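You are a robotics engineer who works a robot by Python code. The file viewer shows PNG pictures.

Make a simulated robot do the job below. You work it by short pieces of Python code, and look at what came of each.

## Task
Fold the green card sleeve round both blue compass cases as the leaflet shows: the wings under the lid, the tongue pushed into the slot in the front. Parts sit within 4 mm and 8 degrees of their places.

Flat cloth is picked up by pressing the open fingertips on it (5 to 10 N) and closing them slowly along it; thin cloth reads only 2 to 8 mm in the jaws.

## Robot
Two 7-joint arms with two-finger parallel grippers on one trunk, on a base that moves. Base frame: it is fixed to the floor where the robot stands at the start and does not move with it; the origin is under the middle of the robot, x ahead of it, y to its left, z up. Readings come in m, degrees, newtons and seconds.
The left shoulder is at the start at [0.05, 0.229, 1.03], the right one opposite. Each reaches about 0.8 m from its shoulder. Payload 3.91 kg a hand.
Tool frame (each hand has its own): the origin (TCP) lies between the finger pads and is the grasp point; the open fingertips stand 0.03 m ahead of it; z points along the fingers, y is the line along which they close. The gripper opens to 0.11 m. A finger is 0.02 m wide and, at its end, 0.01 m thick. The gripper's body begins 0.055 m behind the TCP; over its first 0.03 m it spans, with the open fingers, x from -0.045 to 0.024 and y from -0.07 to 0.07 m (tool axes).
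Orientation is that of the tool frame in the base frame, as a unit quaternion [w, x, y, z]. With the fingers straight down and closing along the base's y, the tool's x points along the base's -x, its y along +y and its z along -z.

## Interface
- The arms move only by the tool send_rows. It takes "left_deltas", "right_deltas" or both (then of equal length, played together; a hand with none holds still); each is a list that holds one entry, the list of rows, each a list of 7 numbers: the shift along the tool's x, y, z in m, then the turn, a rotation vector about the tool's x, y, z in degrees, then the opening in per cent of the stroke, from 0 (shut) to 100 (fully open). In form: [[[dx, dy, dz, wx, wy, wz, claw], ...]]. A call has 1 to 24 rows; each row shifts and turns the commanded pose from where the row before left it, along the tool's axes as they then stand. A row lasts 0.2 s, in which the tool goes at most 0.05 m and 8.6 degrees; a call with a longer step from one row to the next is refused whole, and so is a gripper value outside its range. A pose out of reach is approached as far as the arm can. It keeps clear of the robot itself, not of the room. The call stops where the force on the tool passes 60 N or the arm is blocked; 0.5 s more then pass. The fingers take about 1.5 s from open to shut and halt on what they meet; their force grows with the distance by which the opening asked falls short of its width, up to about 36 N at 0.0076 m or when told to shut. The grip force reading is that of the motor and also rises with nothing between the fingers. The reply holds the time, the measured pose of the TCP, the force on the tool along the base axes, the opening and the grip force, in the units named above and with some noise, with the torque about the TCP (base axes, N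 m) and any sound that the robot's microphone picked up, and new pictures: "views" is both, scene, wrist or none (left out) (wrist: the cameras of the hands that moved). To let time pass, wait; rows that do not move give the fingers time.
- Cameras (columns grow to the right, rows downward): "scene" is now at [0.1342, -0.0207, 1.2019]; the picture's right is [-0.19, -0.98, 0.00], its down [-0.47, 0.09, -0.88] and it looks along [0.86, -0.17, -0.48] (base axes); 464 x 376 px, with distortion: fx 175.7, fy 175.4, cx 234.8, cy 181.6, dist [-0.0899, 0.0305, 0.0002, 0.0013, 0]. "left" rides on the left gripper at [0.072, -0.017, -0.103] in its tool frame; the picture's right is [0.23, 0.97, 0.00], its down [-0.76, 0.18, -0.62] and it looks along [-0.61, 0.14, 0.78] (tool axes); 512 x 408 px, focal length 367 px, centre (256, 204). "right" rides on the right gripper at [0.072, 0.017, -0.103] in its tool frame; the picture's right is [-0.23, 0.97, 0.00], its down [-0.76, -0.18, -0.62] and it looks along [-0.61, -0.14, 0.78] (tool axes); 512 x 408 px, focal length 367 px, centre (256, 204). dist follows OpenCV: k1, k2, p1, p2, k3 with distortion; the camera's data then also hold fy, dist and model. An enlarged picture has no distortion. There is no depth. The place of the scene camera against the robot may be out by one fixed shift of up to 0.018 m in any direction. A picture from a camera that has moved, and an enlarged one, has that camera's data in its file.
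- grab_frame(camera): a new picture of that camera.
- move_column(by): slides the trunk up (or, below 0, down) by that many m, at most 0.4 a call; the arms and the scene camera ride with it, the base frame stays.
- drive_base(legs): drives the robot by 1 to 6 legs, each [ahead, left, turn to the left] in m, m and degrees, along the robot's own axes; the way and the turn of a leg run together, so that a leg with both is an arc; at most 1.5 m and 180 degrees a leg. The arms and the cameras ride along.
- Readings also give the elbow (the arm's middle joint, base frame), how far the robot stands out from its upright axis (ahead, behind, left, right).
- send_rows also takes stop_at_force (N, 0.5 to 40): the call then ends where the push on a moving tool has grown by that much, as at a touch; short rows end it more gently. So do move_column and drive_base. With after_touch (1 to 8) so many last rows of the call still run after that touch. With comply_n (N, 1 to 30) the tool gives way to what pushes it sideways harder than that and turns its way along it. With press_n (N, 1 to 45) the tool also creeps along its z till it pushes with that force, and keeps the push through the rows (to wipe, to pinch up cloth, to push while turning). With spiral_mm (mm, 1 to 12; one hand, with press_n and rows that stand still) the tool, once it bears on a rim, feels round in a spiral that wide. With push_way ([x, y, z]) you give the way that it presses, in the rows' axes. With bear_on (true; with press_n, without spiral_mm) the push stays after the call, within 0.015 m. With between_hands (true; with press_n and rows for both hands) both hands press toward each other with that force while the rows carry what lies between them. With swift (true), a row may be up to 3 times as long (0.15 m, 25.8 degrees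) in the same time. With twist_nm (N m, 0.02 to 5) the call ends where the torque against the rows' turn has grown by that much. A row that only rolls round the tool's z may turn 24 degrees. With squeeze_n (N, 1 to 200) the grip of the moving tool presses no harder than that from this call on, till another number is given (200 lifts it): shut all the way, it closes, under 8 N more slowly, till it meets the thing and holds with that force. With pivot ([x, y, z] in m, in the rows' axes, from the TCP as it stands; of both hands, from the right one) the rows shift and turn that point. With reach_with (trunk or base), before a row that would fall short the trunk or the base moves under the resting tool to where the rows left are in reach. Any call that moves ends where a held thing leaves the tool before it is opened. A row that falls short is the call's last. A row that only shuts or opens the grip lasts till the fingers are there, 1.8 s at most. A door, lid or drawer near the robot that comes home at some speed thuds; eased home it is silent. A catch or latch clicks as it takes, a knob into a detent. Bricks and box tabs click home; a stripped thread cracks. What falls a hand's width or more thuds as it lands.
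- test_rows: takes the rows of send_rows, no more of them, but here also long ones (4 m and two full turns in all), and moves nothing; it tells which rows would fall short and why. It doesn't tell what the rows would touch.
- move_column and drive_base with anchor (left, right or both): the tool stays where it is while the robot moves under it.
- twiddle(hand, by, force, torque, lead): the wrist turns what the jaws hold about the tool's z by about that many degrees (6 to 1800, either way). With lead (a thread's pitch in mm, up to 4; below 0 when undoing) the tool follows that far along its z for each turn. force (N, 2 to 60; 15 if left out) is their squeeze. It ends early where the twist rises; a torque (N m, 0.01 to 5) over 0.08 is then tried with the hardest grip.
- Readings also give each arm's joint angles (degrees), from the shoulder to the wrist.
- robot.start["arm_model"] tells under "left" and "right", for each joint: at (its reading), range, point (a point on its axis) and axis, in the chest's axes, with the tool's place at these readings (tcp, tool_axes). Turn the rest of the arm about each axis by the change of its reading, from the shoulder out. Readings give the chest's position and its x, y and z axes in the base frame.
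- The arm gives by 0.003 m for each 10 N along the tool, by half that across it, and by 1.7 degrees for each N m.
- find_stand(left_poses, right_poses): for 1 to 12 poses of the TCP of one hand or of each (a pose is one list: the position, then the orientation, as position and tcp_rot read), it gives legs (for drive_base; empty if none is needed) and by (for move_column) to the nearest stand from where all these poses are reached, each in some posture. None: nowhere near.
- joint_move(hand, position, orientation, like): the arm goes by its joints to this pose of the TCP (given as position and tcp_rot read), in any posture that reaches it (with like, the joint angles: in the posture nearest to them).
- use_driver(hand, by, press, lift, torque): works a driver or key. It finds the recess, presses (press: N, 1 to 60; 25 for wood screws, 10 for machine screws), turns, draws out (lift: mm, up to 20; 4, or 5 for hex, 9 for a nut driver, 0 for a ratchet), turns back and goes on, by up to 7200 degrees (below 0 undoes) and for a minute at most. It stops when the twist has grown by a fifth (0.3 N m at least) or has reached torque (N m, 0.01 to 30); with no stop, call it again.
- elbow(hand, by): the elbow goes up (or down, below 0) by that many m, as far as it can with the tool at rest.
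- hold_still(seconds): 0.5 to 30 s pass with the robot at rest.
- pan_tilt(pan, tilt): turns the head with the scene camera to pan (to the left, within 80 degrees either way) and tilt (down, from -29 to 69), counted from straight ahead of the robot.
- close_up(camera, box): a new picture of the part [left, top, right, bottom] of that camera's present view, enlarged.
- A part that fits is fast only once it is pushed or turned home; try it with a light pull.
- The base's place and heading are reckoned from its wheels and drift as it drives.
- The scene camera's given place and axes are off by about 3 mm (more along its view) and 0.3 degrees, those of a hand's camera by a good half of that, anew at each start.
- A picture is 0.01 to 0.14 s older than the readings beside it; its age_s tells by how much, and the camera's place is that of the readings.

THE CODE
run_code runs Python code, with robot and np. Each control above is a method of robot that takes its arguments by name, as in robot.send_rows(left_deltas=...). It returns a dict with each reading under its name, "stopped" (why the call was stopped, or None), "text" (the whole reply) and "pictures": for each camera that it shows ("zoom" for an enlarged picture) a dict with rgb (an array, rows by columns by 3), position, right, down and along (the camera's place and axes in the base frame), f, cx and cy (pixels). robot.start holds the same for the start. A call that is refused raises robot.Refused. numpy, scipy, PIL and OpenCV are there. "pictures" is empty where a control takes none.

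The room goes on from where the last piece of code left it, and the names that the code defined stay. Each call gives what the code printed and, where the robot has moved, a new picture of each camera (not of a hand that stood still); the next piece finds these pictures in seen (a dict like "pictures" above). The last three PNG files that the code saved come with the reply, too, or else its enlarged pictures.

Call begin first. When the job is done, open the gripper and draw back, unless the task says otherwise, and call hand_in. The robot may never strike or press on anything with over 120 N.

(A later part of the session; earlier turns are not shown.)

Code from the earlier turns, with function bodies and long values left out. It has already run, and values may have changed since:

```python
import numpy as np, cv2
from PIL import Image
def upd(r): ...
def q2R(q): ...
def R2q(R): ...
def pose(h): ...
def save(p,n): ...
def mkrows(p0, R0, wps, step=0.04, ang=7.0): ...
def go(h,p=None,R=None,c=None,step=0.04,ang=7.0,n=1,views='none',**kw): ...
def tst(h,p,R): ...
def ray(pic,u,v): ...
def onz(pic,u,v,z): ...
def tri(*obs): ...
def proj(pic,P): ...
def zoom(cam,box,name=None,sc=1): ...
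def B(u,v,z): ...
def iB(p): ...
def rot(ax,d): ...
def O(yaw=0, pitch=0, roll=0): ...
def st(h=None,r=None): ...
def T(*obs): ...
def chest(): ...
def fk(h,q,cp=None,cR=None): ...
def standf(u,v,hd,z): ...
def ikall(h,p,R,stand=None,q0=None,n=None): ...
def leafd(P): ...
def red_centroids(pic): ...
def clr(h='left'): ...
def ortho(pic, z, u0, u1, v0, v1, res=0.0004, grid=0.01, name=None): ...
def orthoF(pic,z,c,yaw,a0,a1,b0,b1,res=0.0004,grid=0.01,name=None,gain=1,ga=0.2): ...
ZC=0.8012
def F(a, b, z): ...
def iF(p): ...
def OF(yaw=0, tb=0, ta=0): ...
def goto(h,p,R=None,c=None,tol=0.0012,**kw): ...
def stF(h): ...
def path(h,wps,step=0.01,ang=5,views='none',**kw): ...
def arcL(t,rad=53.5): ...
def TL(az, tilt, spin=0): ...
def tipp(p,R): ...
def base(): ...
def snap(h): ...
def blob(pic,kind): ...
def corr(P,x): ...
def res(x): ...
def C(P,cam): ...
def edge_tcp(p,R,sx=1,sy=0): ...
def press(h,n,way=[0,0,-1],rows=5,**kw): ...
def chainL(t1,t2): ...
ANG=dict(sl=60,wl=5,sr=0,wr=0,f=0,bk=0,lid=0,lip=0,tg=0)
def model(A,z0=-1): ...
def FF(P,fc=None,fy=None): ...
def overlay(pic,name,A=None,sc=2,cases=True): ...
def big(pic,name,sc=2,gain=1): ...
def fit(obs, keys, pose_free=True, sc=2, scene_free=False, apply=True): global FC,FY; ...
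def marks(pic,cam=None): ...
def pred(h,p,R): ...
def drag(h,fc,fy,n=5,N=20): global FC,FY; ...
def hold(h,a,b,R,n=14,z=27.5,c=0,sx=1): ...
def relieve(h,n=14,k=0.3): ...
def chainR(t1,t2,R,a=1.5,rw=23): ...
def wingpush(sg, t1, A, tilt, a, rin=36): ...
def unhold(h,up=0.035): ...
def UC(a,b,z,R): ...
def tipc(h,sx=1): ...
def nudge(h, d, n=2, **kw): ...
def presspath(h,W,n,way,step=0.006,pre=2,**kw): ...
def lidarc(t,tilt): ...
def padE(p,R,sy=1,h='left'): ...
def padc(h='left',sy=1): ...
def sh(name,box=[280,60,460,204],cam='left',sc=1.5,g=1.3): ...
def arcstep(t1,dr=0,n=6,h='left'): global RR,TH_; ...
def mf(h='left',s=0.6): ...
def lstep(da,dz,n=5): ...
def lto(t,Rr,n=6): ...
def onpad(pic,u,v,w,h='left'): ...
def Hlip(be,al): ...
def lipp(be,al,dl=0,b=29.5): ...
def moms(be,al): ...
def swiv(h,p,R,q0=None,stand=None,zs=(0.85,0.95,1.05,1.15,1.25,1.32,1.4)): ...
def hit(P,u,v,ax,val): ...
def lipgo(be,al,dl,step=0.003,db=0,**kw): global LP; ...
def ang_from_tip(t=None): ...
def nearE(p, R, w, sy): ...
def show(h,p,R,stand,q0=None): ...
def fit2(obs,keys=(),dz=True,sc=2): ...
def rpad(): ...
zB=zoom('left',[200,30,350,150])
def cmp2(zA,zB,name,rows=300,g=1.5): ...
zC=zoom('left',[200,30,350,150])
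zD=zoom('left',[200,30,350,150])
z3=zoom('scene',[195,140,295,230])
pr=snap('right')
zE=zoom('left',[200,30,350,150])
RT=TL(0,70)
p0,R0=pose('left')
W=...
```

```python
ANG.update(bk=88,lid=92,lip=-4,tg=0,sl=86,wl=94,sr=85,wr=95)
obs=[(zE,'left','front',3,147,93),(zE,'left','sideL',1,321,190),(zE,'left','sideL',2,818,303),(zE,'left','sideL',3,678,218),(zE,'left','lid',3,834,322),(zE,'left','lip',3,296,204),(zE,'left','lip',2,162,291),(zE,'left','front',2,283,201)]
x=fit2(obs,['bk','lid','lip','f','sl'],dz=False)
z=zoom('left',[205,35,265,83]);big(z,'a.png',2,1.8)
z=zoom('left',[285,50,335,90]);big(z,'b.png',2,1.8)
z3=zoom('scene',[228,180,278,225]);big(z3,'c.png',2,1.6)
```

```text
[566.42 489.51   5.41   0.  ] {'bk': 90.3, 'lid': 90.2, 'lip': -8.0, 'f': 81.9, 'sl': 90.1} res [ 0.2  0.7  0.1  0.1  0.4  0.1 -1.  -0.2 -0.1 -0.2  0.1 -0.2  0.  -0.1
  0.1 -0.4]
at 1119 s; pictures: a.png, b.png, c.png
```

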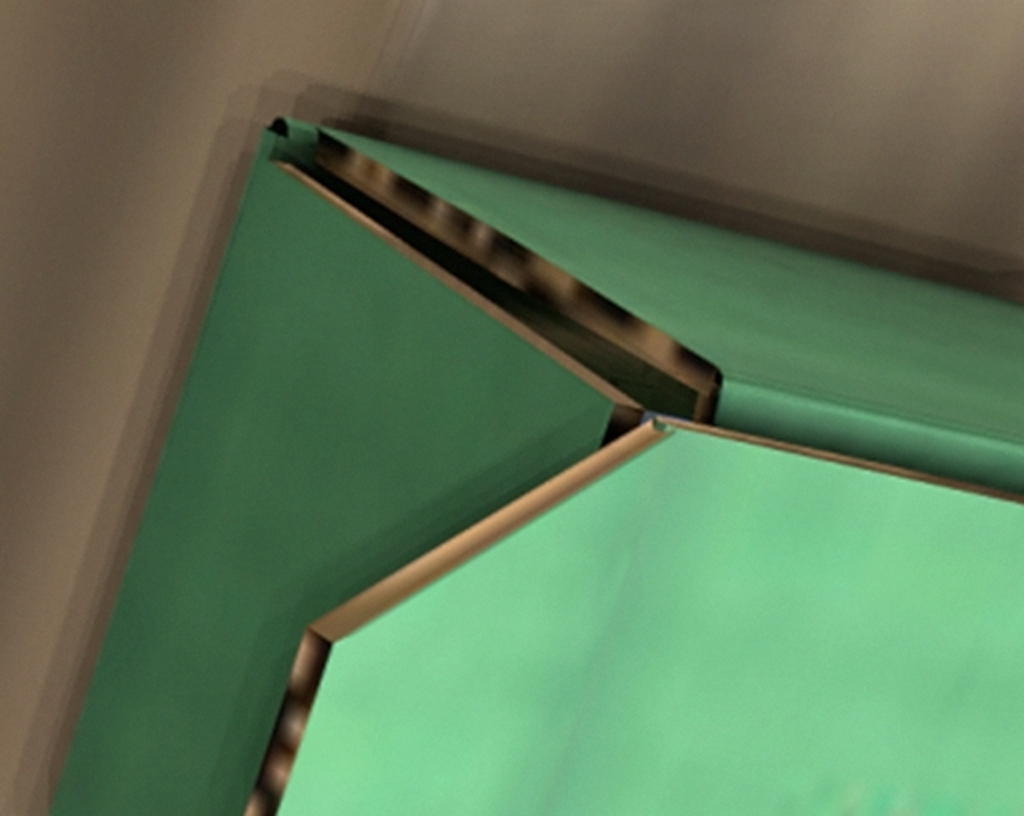

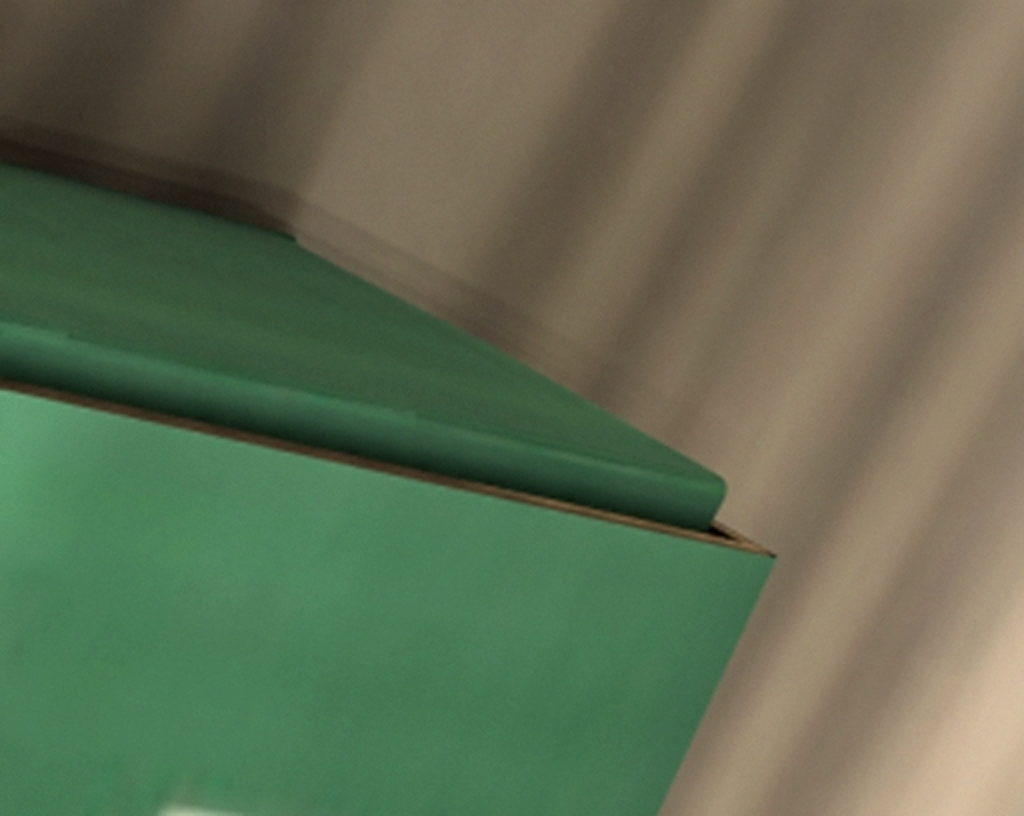

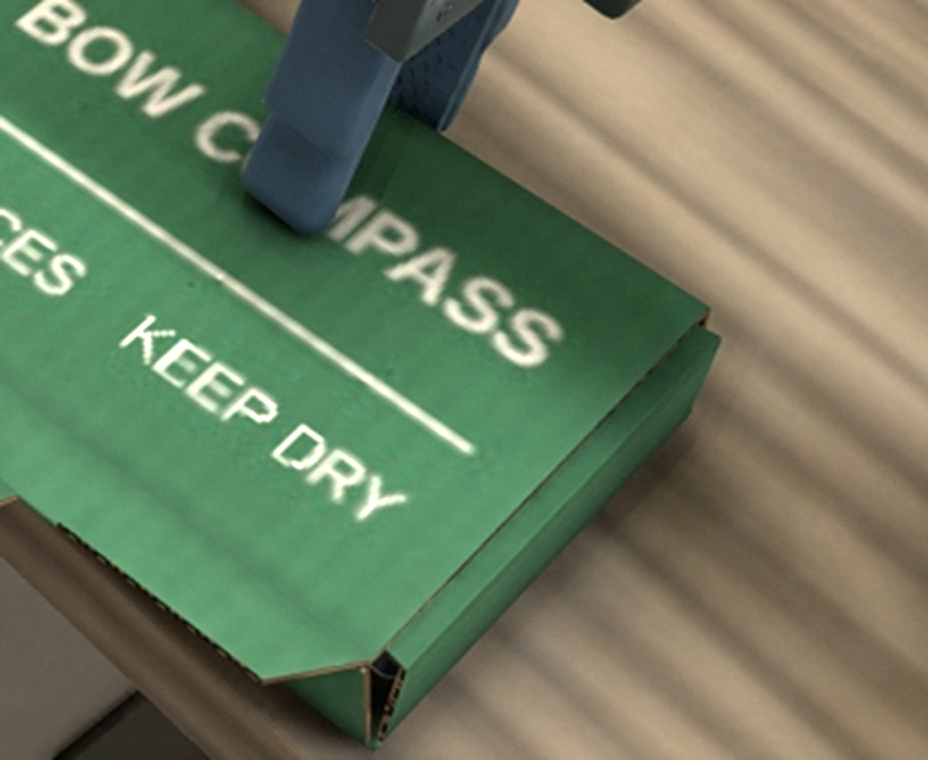

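```python
FC=np.array([0.5664,0.4895]);FY=5.45;ANG.update(bk=90,lid=90,lip=-5,f=82,sl=88,wl=92,sr=82,wr=98)
RT=TL(0,70)
for w in [W[0],(UC(-135,0,40,RT),RT)]:
    r=go('left',w[0],w[1],step=0.02,ang=6);clr('left')
    if r['stopped']: break
def uc():
    p,R=pose('left');return iF(p+R[:,2]*0.03-R[:,0]*0.01).round(1)
def lc():
    p,R=pose('left');return iF(p+R[:,2]*0.03+R[:,0]*0.01).round(1)
print(uc(),lc());stF('right')
p=snap('left');big(p,'a.png',2,1.6);overlay(C(p,'left'),'b.png',cases=False)
```

```text
left p [0.3743 0.5201 0.9208] z [ 0.853  0.128 -0.505] y [0.248 0.752 0.611] F [ 0.2  0.1 -0.6] w 0.0 gf 27.4 el [-0.08  0.54  1.06] j [-30  64  -5 140  14 -31  -5] stop None t 1121.3
leaf clearance 0.453 max v 0.534
left p [0.4015 0.4729 0.8421] z [ 0.937  0.098 -0.335] y [-0.105  0.995 -0.002] F [ 0.6 -0.8  0.6] w 0.0 gf 28.2 el [-0.07  0.42  0.96] j [-29  36 -14 125  18 -14   5] stop None t 1123.4
leaf clearance 0.386 max v 0.459
[-134.1   -0.6   40.3] [-140.8   -0.7   21.4]
right F-frame [ 46.  -10.5  62.6] z [-0.178  0.16  -0.971] y [ 0.984  0.034 -0.174] force [ 0.3 -0.7  7.9] w 0.0351 gf 1.4 None []
at 1124 s; pictures: scene, left, a.png, b.png
```

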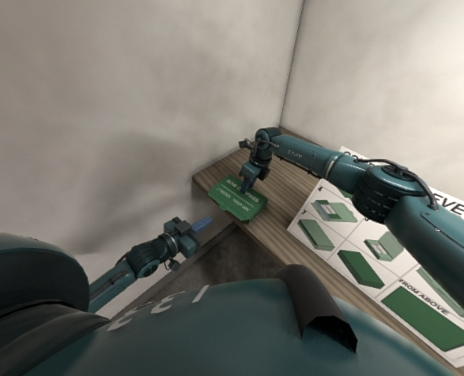

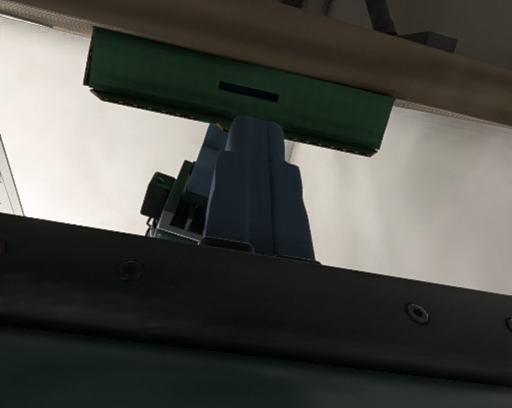

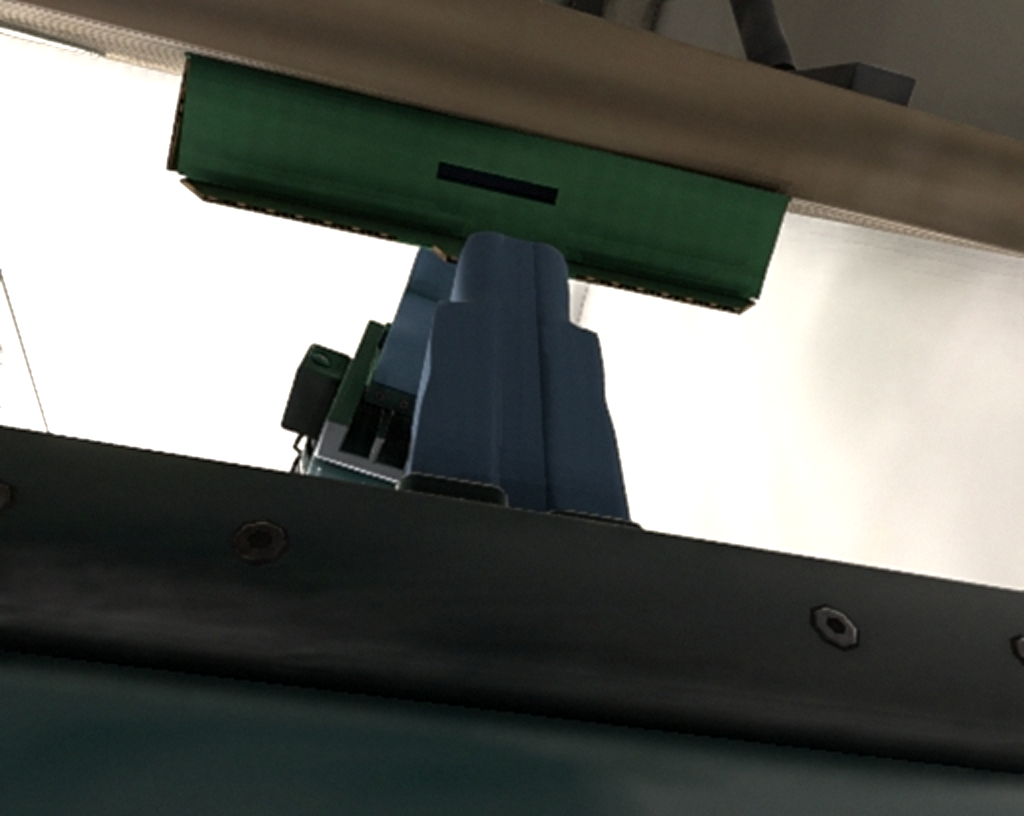

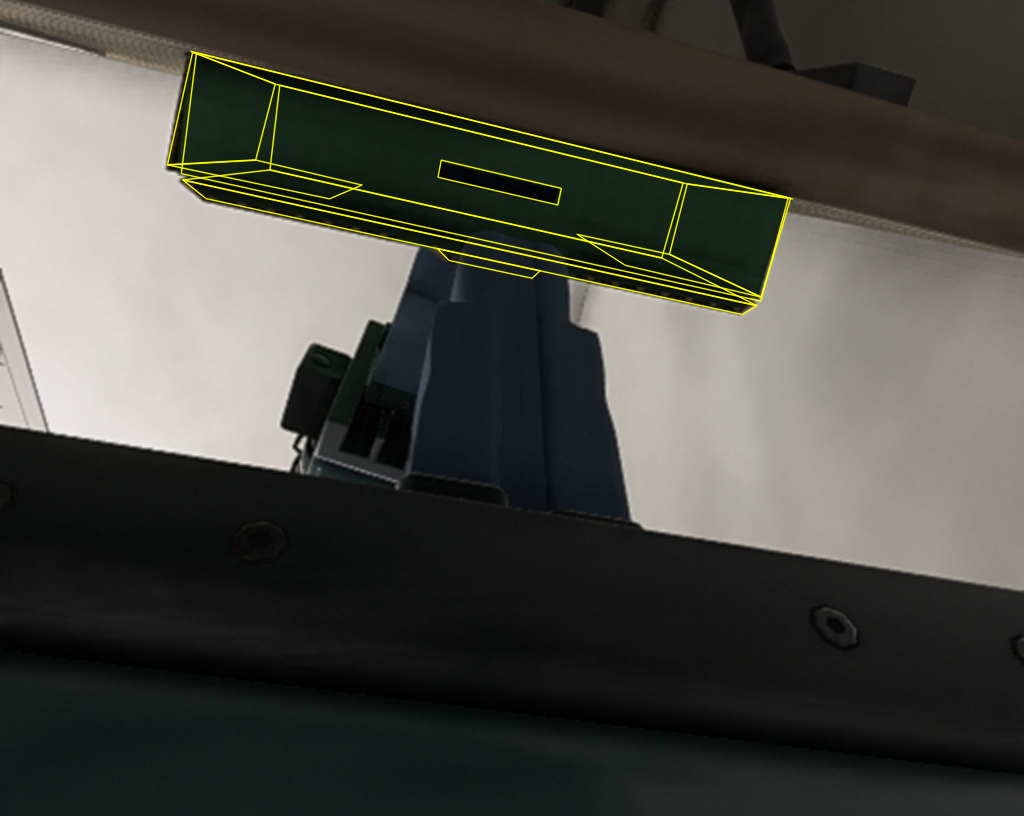

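```python
r=upd(robot.elbow(hand='left',by=0.07));st('left')
def LC(a,b,z,R): return F(a,b,z)-R[:,2]*0.03-R[:,0]*0.01
go('left',LC(-100,40,48,RT),RT,step=0.01);go('left',LC(-50,40,42,RT),RT,step=0.008,stop_at_force=3);print(lc())
go('left',LC(-50,40,31,RT),RT,step=0.0007,stop_at_force=2.5);print('lid top',lc(),mf(s=1.0))
go('left',LC(-52,40,43,RT),RT,step=0.003);go('left',UC(-82,40,62,RT),RT,step=0.008);go('left',UC(-82,40,43,RT),RT,step=0.006,stop_at_force=3);print(uc())
go('left',UC(-69,40,43,RT),RT,step=0.0007,stop_at_force=2.5);print('lip edge',uc(),mf(s=1.0))
p=snap('left');big(p,'a.png',2,1.8);z3=zoom('scene',[195,175,275,230]);big(z3,'b.png',2,1.5)
go('left',UC(-86,40,43,RT),RT,step=0.004);stF('right')
```

```text
left p [0.4015 0.4728 0.842 ] z [ 0.937  0.097 -0.337] y [-0.103  0.995 -0.001] F [-0.2 -0.1  0. ] w 0.0 gf 28.6 el [-0.04  0.55  1.02] j [ -6  61 -48 125 -53 -26  94] stop None t 1125.9
left p [0.4386 0.5177 0.8685] z [ 0.935  0.081 -0.345] y [-0.087  0.996 -0.   ] F [ 0.5 -0.3 -0.8] w 0.0 gf 28.1 el [-0.01  0.58  1.04] j [  7  64 -51 122 -35 -23  86] stop None t 1127.6
left p [0.4875 0.5211 0.8633] z [ 0.936  0.092 -0.339] y [-0.099  0.995 -0.003] F [-0.3  0.2 -0.8] w 0.0 gf 28.0 el [0.03 0.58 1.01] j [ 18  57 -58 115 -25 -24  78] stop None t 1130.1
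[-50.7  39.   42.5]
left p [0.4882 0.5231 0.8556] z [ 0.936  0.091 -0.341] y [-0.097  0.995 -0.002] F [-1.  -0.5 -0.1] w 0.0 gf 27.8 el [0.03 0.58 1.  ] j [ 18  56 -57 114 -26 -22  78] stop stopped in row 16 (left hand): the force on the tool changed by as much as was asked; the commanded pose now lies on the row's line, as far along as the tool got t 1133.7
lid top [-49.9  40.9  34.8] [-0.08  0.24  0.88]
left p [0.4864 0.5226 0.8629] z [ 0.933  0.093 -0.347] y [-0.097  0.995  0.004] F [-0.8 -0.4  0.9] w 0.0 gf 28.4 el [0.03 0.58 1.01] j [ 19  57 -58 115 -24 -24  77] stop None t 1135.5
left p [0.4498 0.5191 0.8632] z [ 0.936  0.084 -0.341] y [-0.09   0.996 -0.002] F [-0.2 -0.1 -0.1] w 0.0 gf 28.5 el [-0.01  0.58  1.02] j [  8  61 -51 120 -32 -22  83] stop None t 1137.7
left p [0.4481 0.5181 0.8467] z [ 0.936  0.084 -0.341] y [-0.09   0.996 -0.002] F [ 0.1 -0.3 -1.1] w 0.0 gf 28.0 el [-0.    0.57  1.01] j [  5  59 -49 117 -36 -20  84] stop None t 1139.0
[-83.4  39.6  44.7]
left p [0.4593 0.5208 0.8434] z [ 0.936  0.092 -0.341] y [-0.098  0.995 -0.001] F [-0.7 -1.3  0.3] w 0.0 gf 28.0 el [0.01 0.56 1.  ] j [  8  57 -51 116 -34 -20  82] stop stopped in row 17 (left hand): the force on the tool changed by as much as was asked; the commanded pose now lies on the row's line, as far along as the tool got t 1142.9
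lip edge [-72.1  41.4  41.4] [-0.32 -0.07  0.34]
left p [0.4476 0.517  0.8472] z [ 0.936  0.084 -0.341] y [-0.09   0.996  0.001] F [ 0.2  0.3 -0.8] w 0.0 gf 28.0 el [-0.01  0.56  1.01] j [  4  59 -48 117 -36 -20  84] stop None t 1145.4
right F-frame [ 45.2 -11.5  62.7] z [-0.178  0.16  -0.971] y [ 0.984  0.034 -0.174] force [1.9 0.1 7.3] w 0.0351 gf 0.5 None []
at 1145 s; pictures: scene, left, a.png, b.png
```

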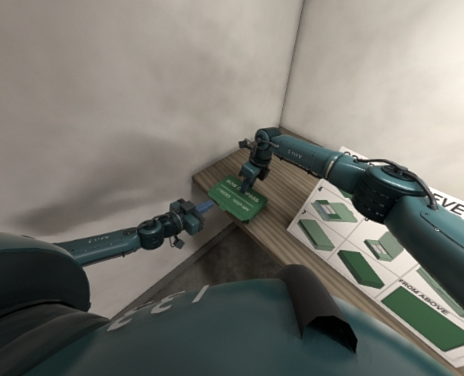

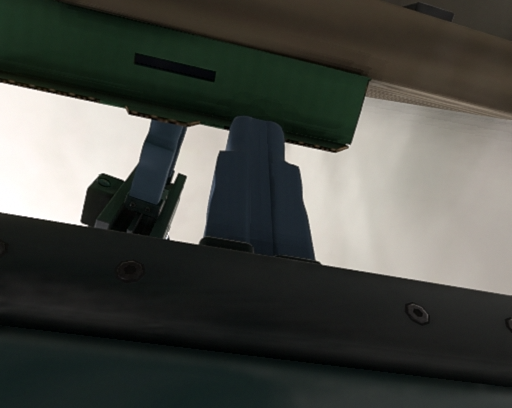

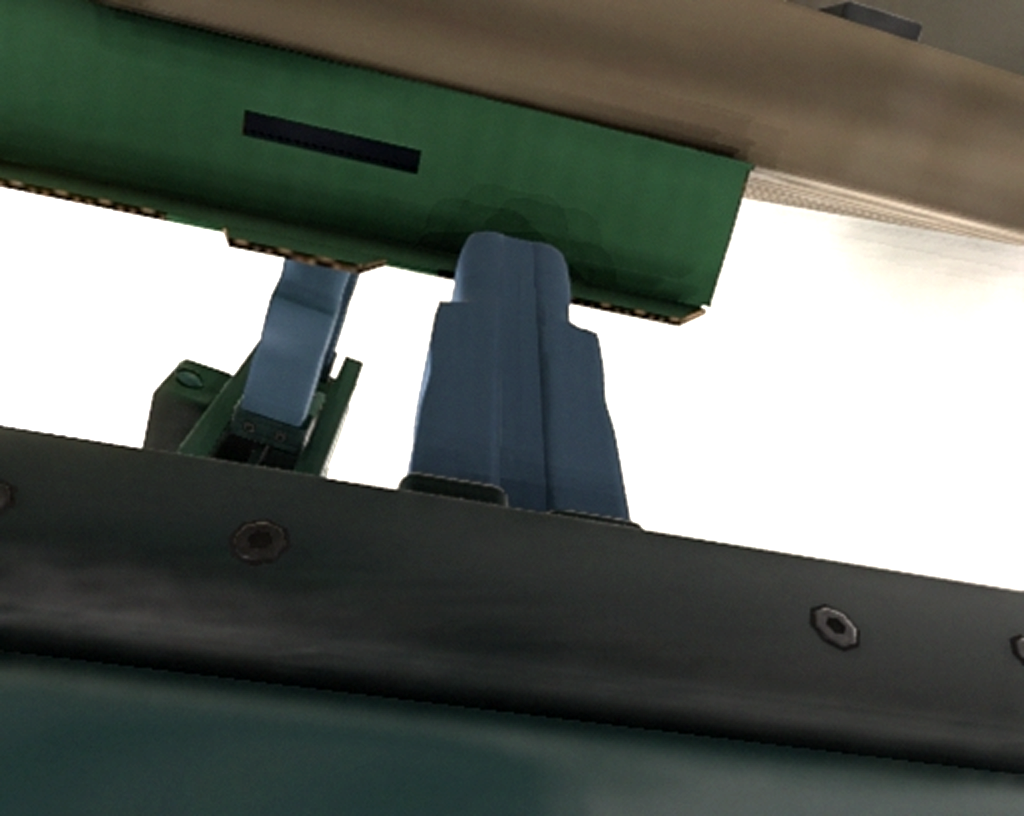

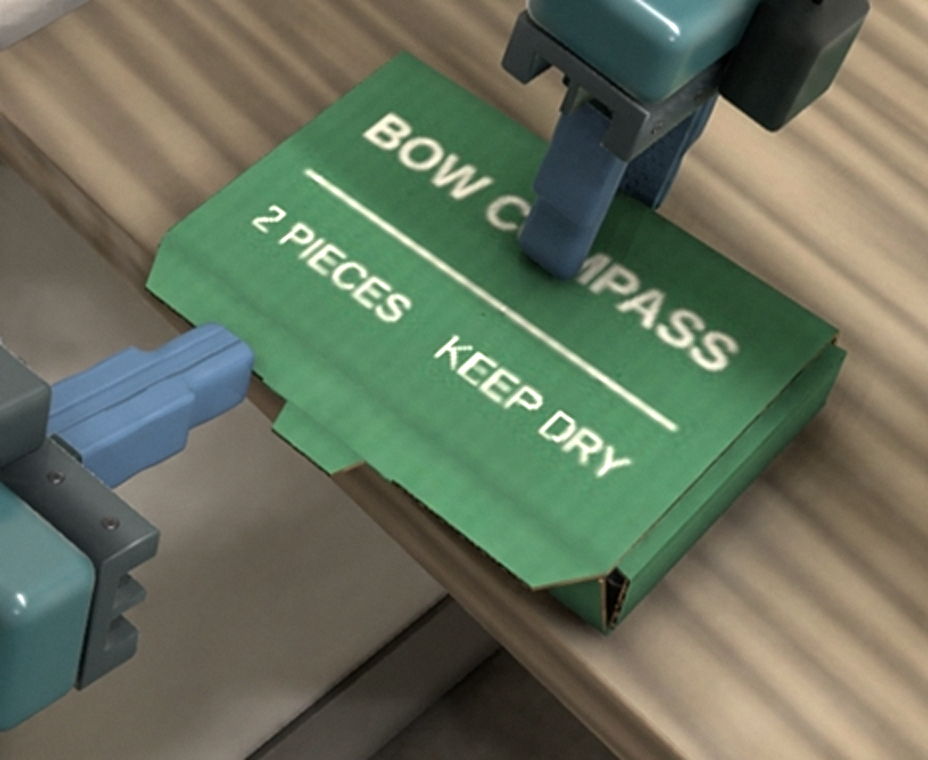

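```python
press('right',14,rows=6)
go('left',UC(-90,40,22,RT),RT,step=0.005);print(uc())
p=snap('left');big(p,'a.png',2,1.8)
z3a=zoom('scene',[228,195,268,227])
go('left',UC(-63,40,22,RT),RT,step=0.003,stop_at_force=3);print(uc(),mf())
go('left',UC(-55,40,22,RT),RT,step=0.0008,stop_at_force=6);print(uc(),mf(s=1.0))
z3b=zoom('scene',[228,195,268,227]);cmp2(z3a,z3b,'b.png',rows=372,g=1.6)
```

```text
right F-frame [ 45.3 -11.3  62.5] z [-0.18   0.159 -0.971] y [ 0.984  0.034 -0.177] force [ 0.3 -2.2 13.7] w 0.0351 gf 1.0 None []
left p [0.4396 0.5173 0.823 ] z [ 0.934  0.09  -0.346] y [-0.095  0.995  0.001] F [ 0.7 -0.4  1.1] w 0.0 gf 28.1 el [-0.01  0.55  0.99] j [  0  56 -44 114 -42 -17  86] stop None t 1148.4
[-91.9  39.7  20.8]
left p [0.4695 0.5217 0.8258] z [ 0.934  0.09  -0.346] y [-0.095  0.995  0.001] F [ 0.3 -0.3  1. ] w 0.0 gf 28.4 el [0.02 0.56 0.99] j [  8  54 -50 111 -35 -18  81] stop None t 1151.3
[-61.8  41.3  23.6] [ 0.1   0.13 -0.25]
left p [0.4761 0.52   0.8234] z [ 0.938  0.09  -0.334] y [-0.095  0.995  0.002] F [-0.5 -0.4  1.5] w 0.0 gf 28.0 el [0.02 0.55 0.98] j [  8  52 -50 110 -36 -18  81] stop None t 1154.2
[-55.3  39.   21.6] [-1.43  0.91  0.47]
at 1155 s; pictures: scene, left, a.png, b.png
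```

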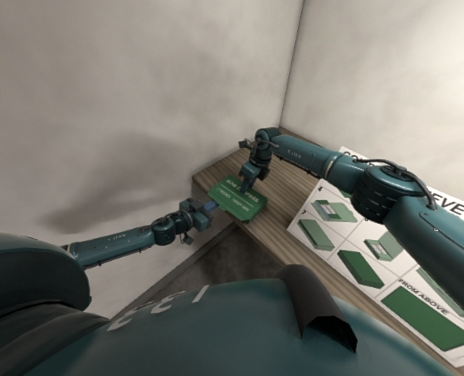

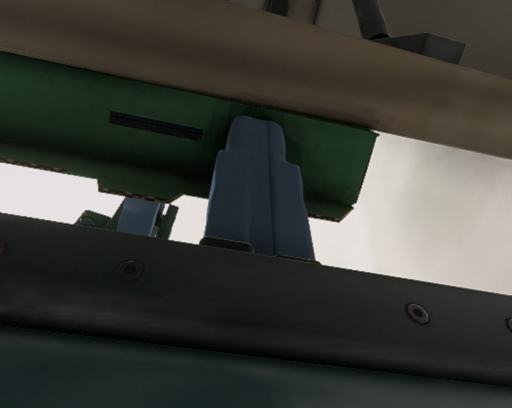

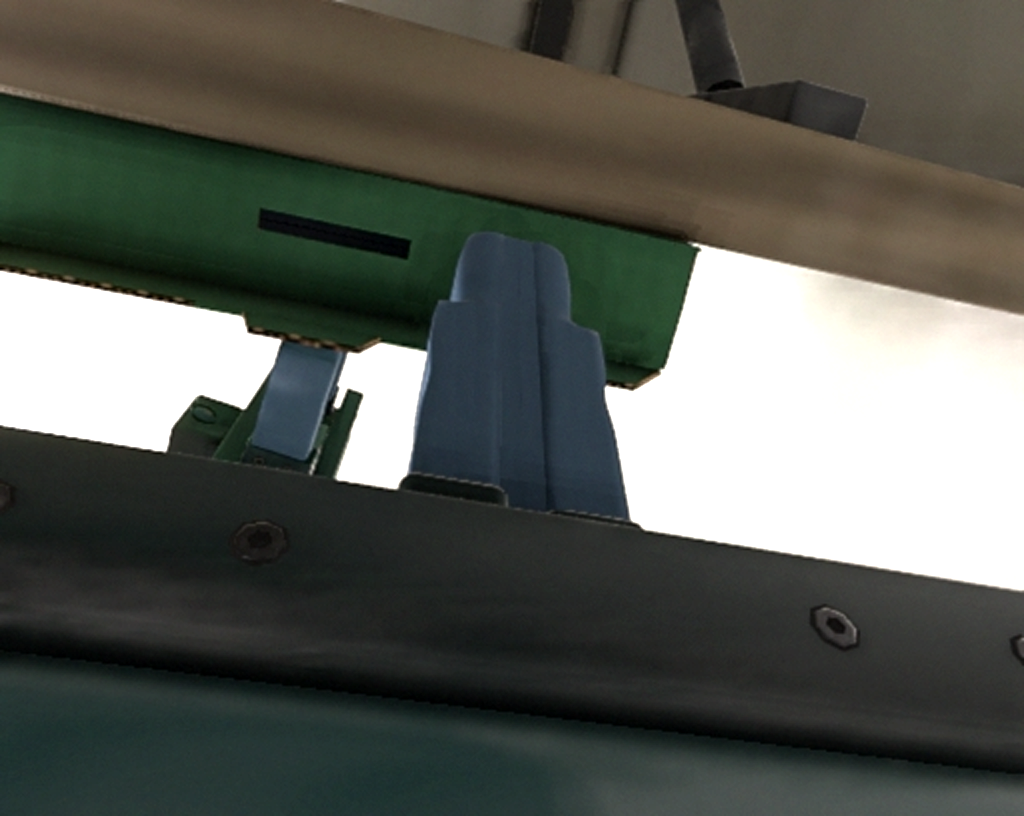

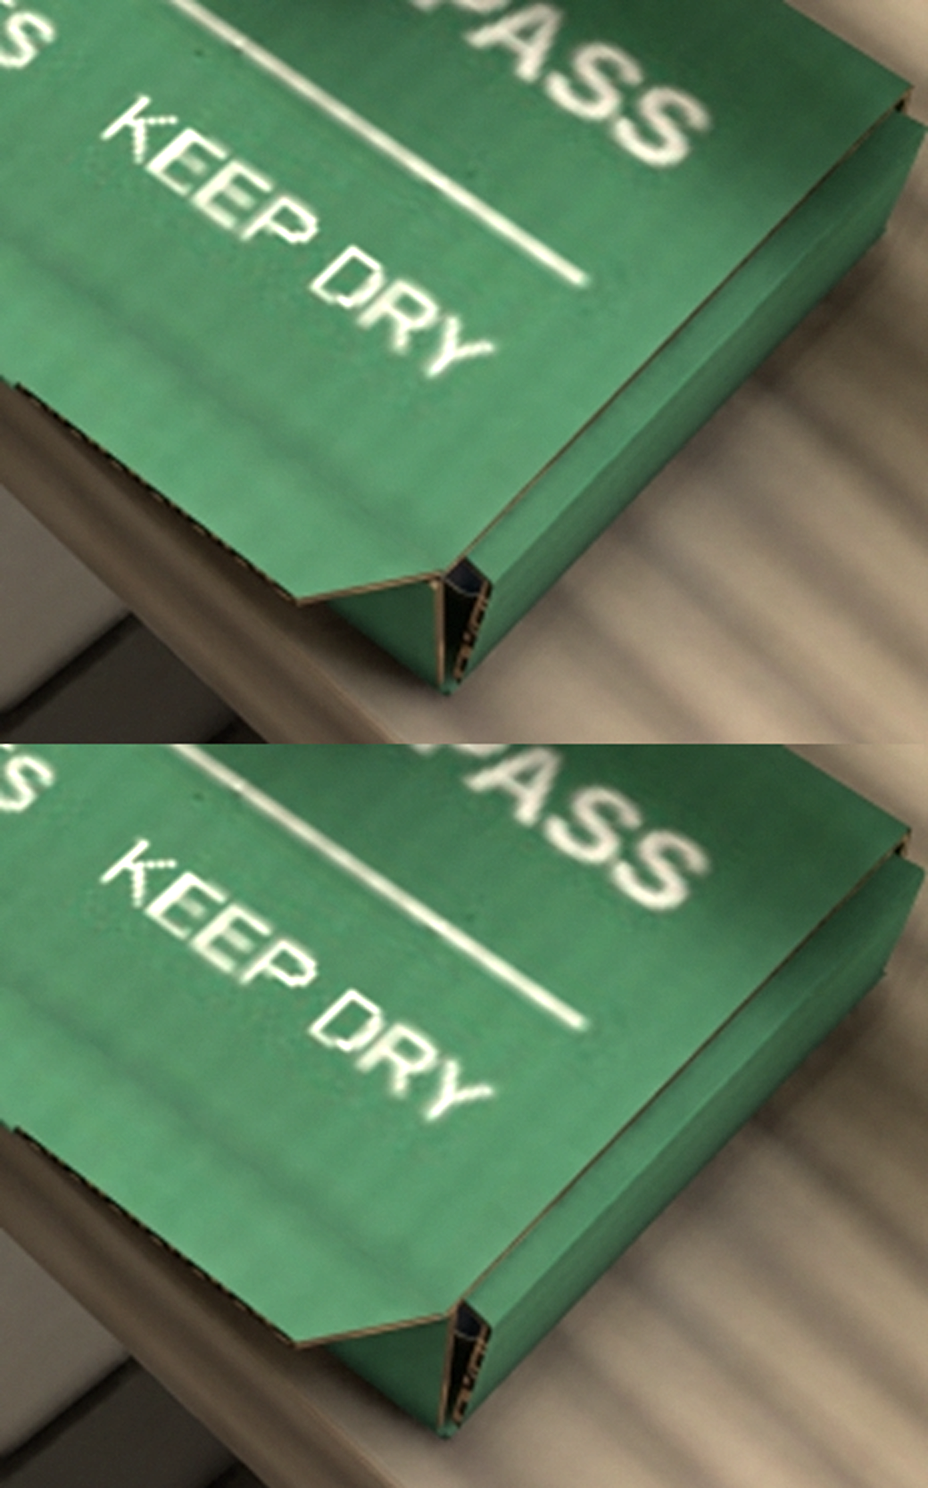

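```python
nudge('left',[1.5,0,0],n=3,stop_at_force=5);print(uc(),mf(s=1.0))
upd(robot.hold_still(seconds=25));print(uc(),mf(s=1.0))
z3a=zoom('scene',[238,205,262,224])
go('left',UC(-95,38,22,RT),RT,step=0.005)
z3b=zoom('scene',[238,205,262,224]);cmp2(z3a,z3b,'b.png',rows=372,g=1.6)
p1=snap('left');big(p1,'a.png',2,1.8)
go('left',UC(-100,45,75,RT),RT,step=0.01)
p2=snap('left');big(p2,'c.png',2,1.8);stF('right')
```

```text
[-55.3  39.1  21.7] [-2.65  0.14  0.6 ]
[-52.7  39.4  22.4] [-2.    1.21  0.75]
left p [0.436  0.5152 0.8242] z [ 0.935  0.09  -0.343] y [-0.097  0.995 -0.003] F [-0.1  1.6  0.3] w 0.0 gf 28.3 el [-0.02  0.55  1.  ] j [ -2  56 -44 114 -44 -16  87] stop None t 1185.1
left p [0.4309 0.5224 0.8755] z [ 0.935  0.089 -0.343] y [-0.096  0.995 -0.001] F [ 0.2  0.5 -0.3] w 0.0 gf 27.9 el [-0.02  0.57  1.04] j [  3  65 -46 123 -33 -21  84] stop None t 1187.2
right F-frame [ 45.3 -10.9  62.5] z [-0.18   0.159 -0.971] y [ 0.984  0.034 -0.177] force [ 1.  -0.3 13. ] w 0.0352 gf 0.7 None []
at 1188 s; pictures: scene, left, b.png, a.png, c.png
```

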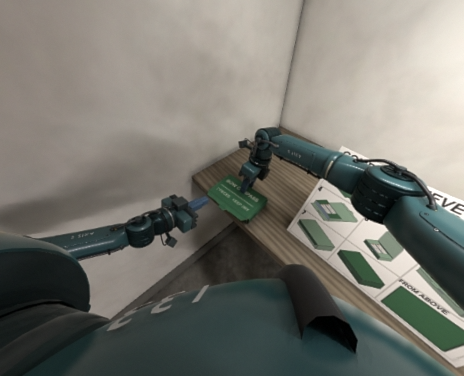

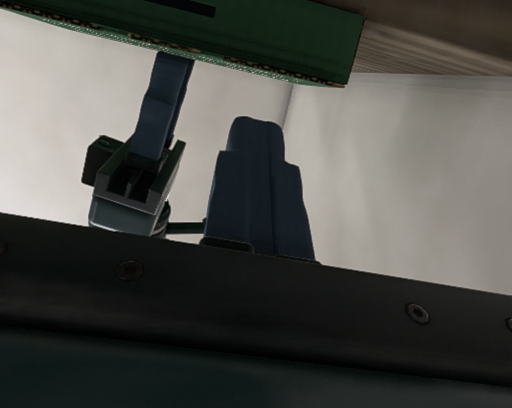

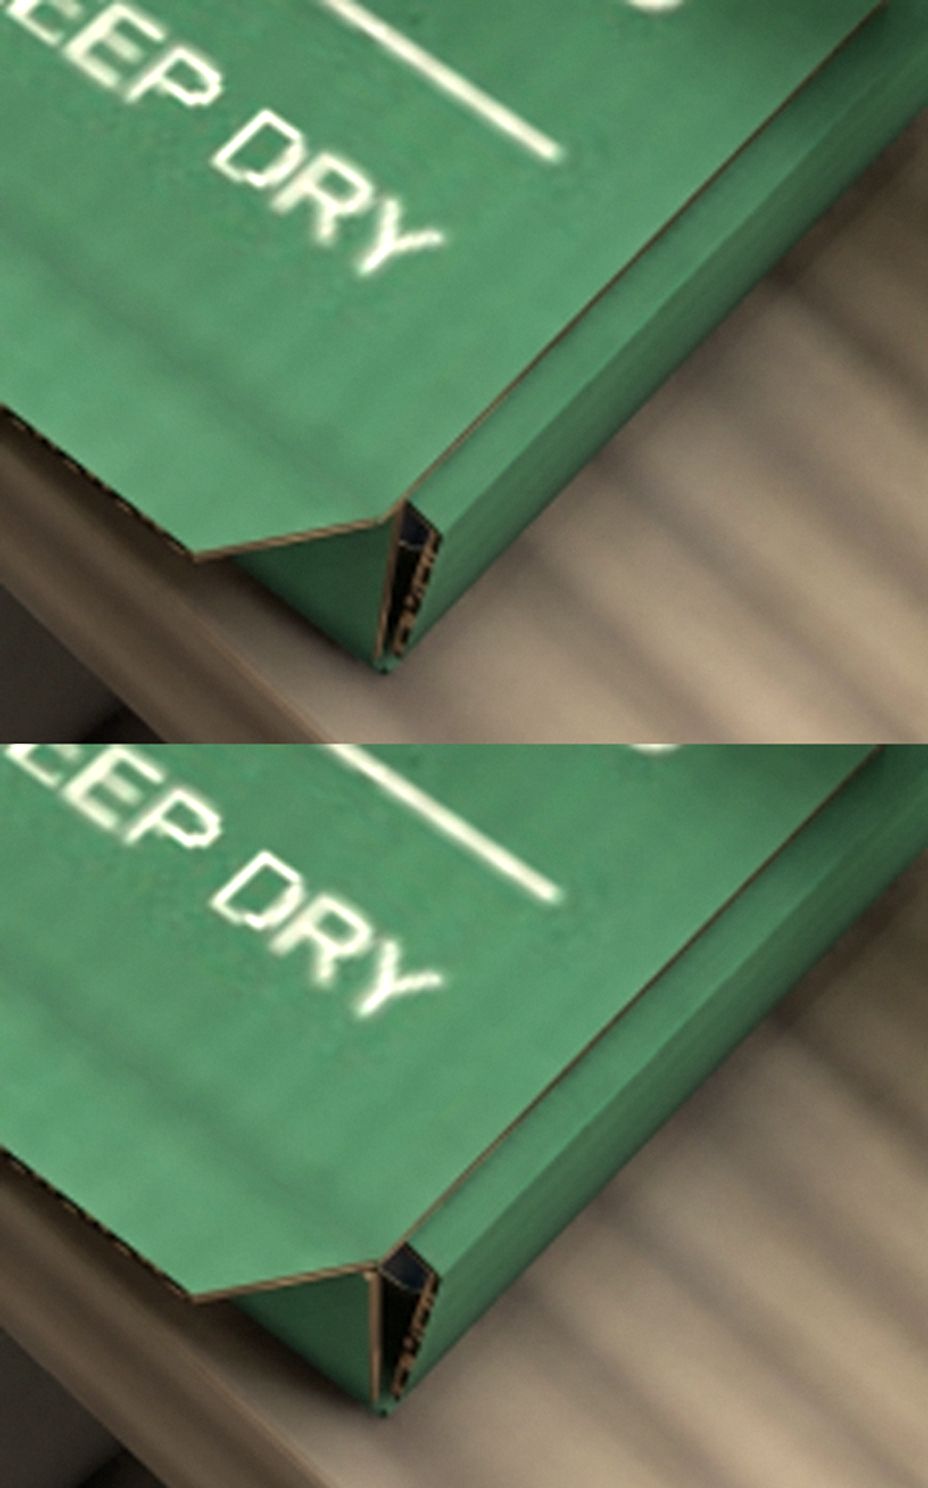

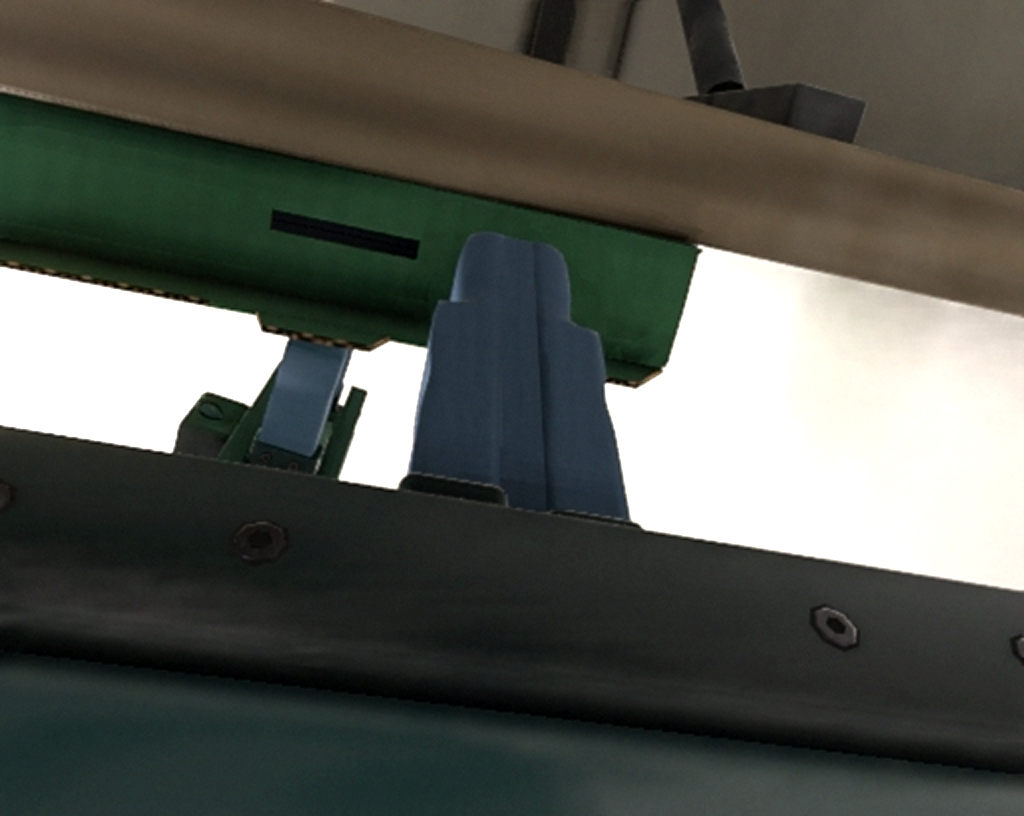

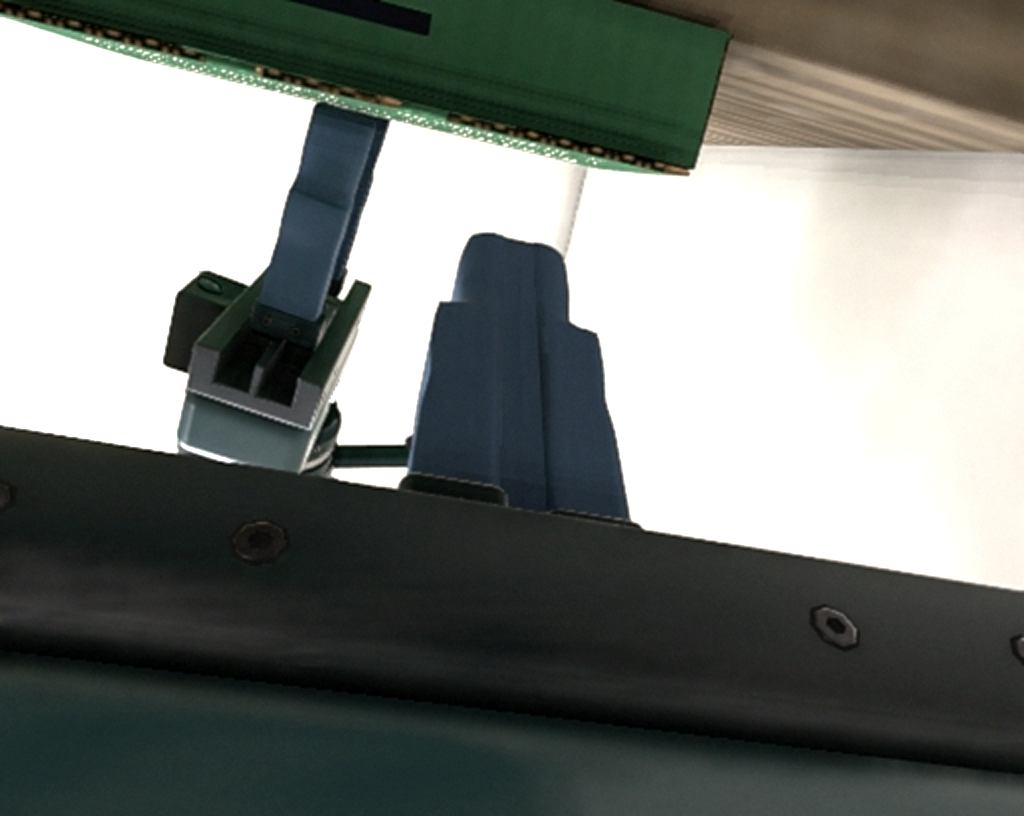

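```python
z2=zoom('left',[100,10,240,90]);big(z2,'a.png',2,2)
P1,P2=C(p1,'left'),C(p2,'left')
for n,a,b in [('tip R',(261,326),(266,75)),('tip L',(372,347),(386,99)),('slot R lo',(272,210),(0,0)),('lip edge L',(633,385),(682,172)),('notch R',(208,302),(205,56)),('slot L up',(417,258),(429,34))]:
    if b==(0,0): continue
    t,e=tri((P1,a[0]/2,a[1]/2),(P2,b[0]/2,b[1]/2));print(n,iF(t).round(1),e)
z3=zoom('scene',[205,195,245,227]);big(z3,'b.png',2,1.6)
pr=snap('right');zr=zoom('right',[0,90,130,230]);big(zr,'c.png',2,1.4)
```

```text
tip R [-82.5 -11.9  36.2] [0.0003, 0.0003]
tip L [-85.1  13.3  35.3] [0.0004, 0.0004]
lip edge L [-74.1  80.8  34.9] [0.0028, 0.0028]
notch R [-75.1 -26.2  35.1] [0.0001, 0.0001]
slot L up [-57.5  18.8  17.4] [0.0, 0.0]
at 1188 s; pictures: scene, a.png, b.png, c.png
```

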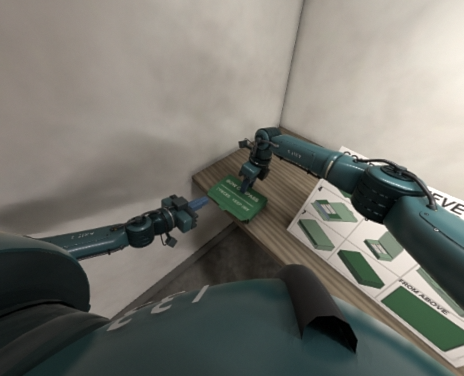

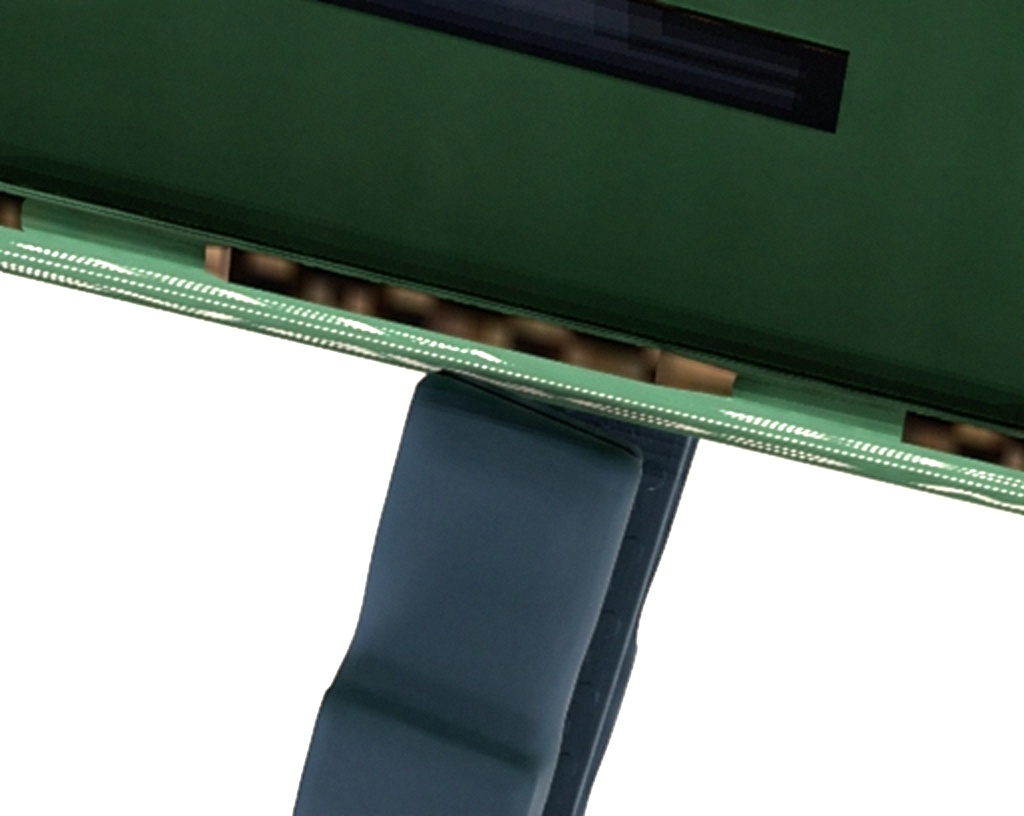

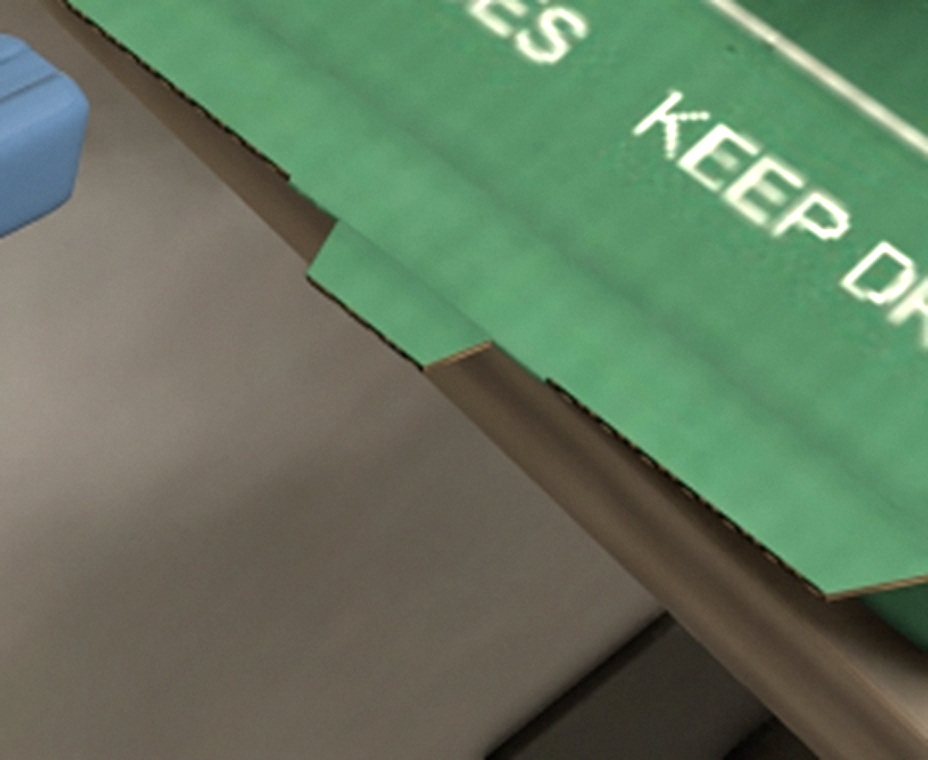

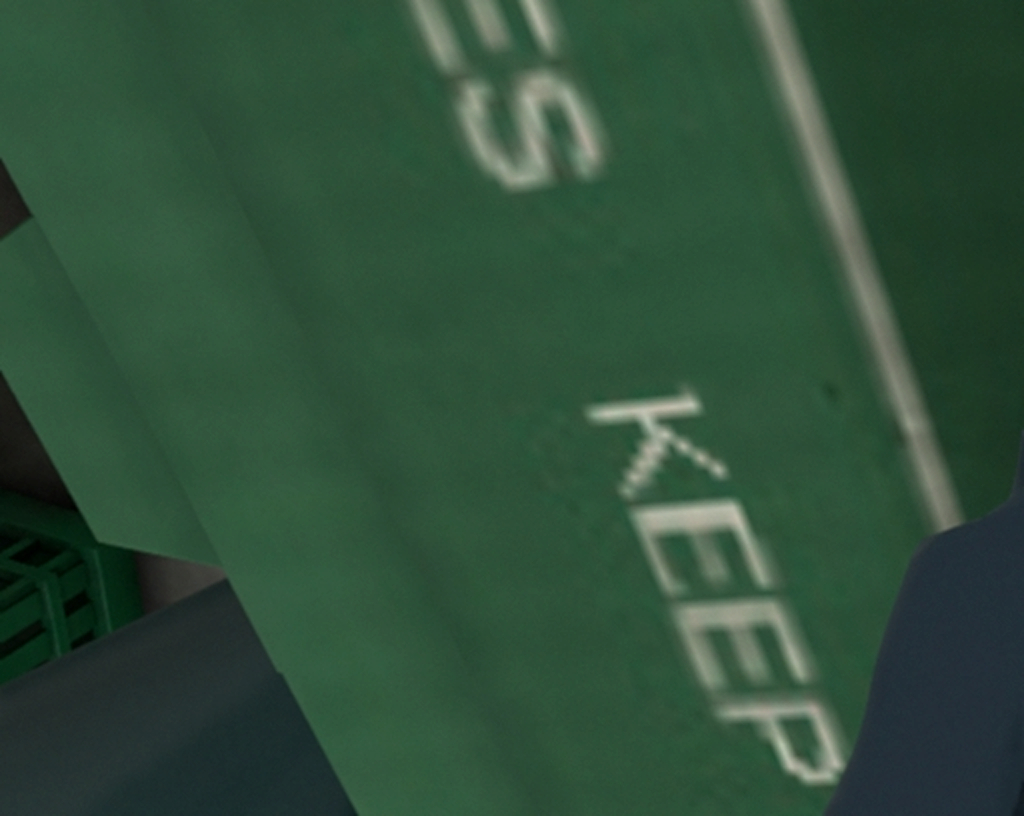

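```python
Pz=C(zr,'right')
for n,u,v in [('root R',217,567),('tip R',100,541),('root L',32,214)]: print(n,iF(onz(Pz,u/2,v/2,ZC+0.0362)).round(1))
RT2=TL(0,52)
go('left',UC(-95,2,60,RT2),RT2,step=0.008,ang=4);clr('left')
go('left',UC(-82,2,47,RT2),RT2,step=0.003);print(uc())
def ustep(a,z,b=2,R=None,step=0.0012,**kw):
    R=RT2 if R is None else R
    p0,R0=pose('left');rows=mkrows(p0,R0,[(UC(a,b,z,R),R,0,2)],step,3)
    r=upd(robot.send_rows(left_deltas=[rows],**kw));f=mf(s=0.6)
    print('want',(a,z),'uc',uc(),'f',f,r['stopped'],[l for l in r['text'].split('\n') if 'sound' in l or 'click' in l]);return r
ustep(-82,41);ustep(-82,33,stop_at_force=5)
z3=zoom('scene',[200,190,245,226]);big(z3,'a.png',2,1.6);p=snap('left');big(p,'b.png',2,2)
```

```text
root R [-71.2 -15.5  36.2]
tip R [-81.5 -12.2  36.2]
root L [-70.7  15.3  36.2]
left p [0.4401 0.4787 0.8712] z [ 0.786  0.078 -0.613] y [-0.097  0.995  0.003] F [ 0.7 -0.1 -0.3] w 0.0 gf 28.2 el [0.03 0.6  1.05] j [ 27  63 -66 131   6 -44  57] stop None t 1189.9
leaf clearance 0.365 max v 0.6
left p [0.4561 0.4831 0.8594] z [ 0.786  0.069 -0.614] y [-0.089  0.996 -0.002] F [-0.8 -0.3  0.3] w 0.0 gf 27.8 el [0.05 0.6  1.04] j [ 29  60 -68 126   7 -42  56] stop None t 1191.7
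[-80.6   3.9  47.7]
want (-82, 41) uc [-81.9   0.2  41.9] f [ 0.07 -0.31 -0.27] None []
want (-82, 33) uc [-81.7   1.1  32.3] f [-0.61 -0.47  1.56] None []
at 1197 s; pictures: scene, left, a.png, b.png
```

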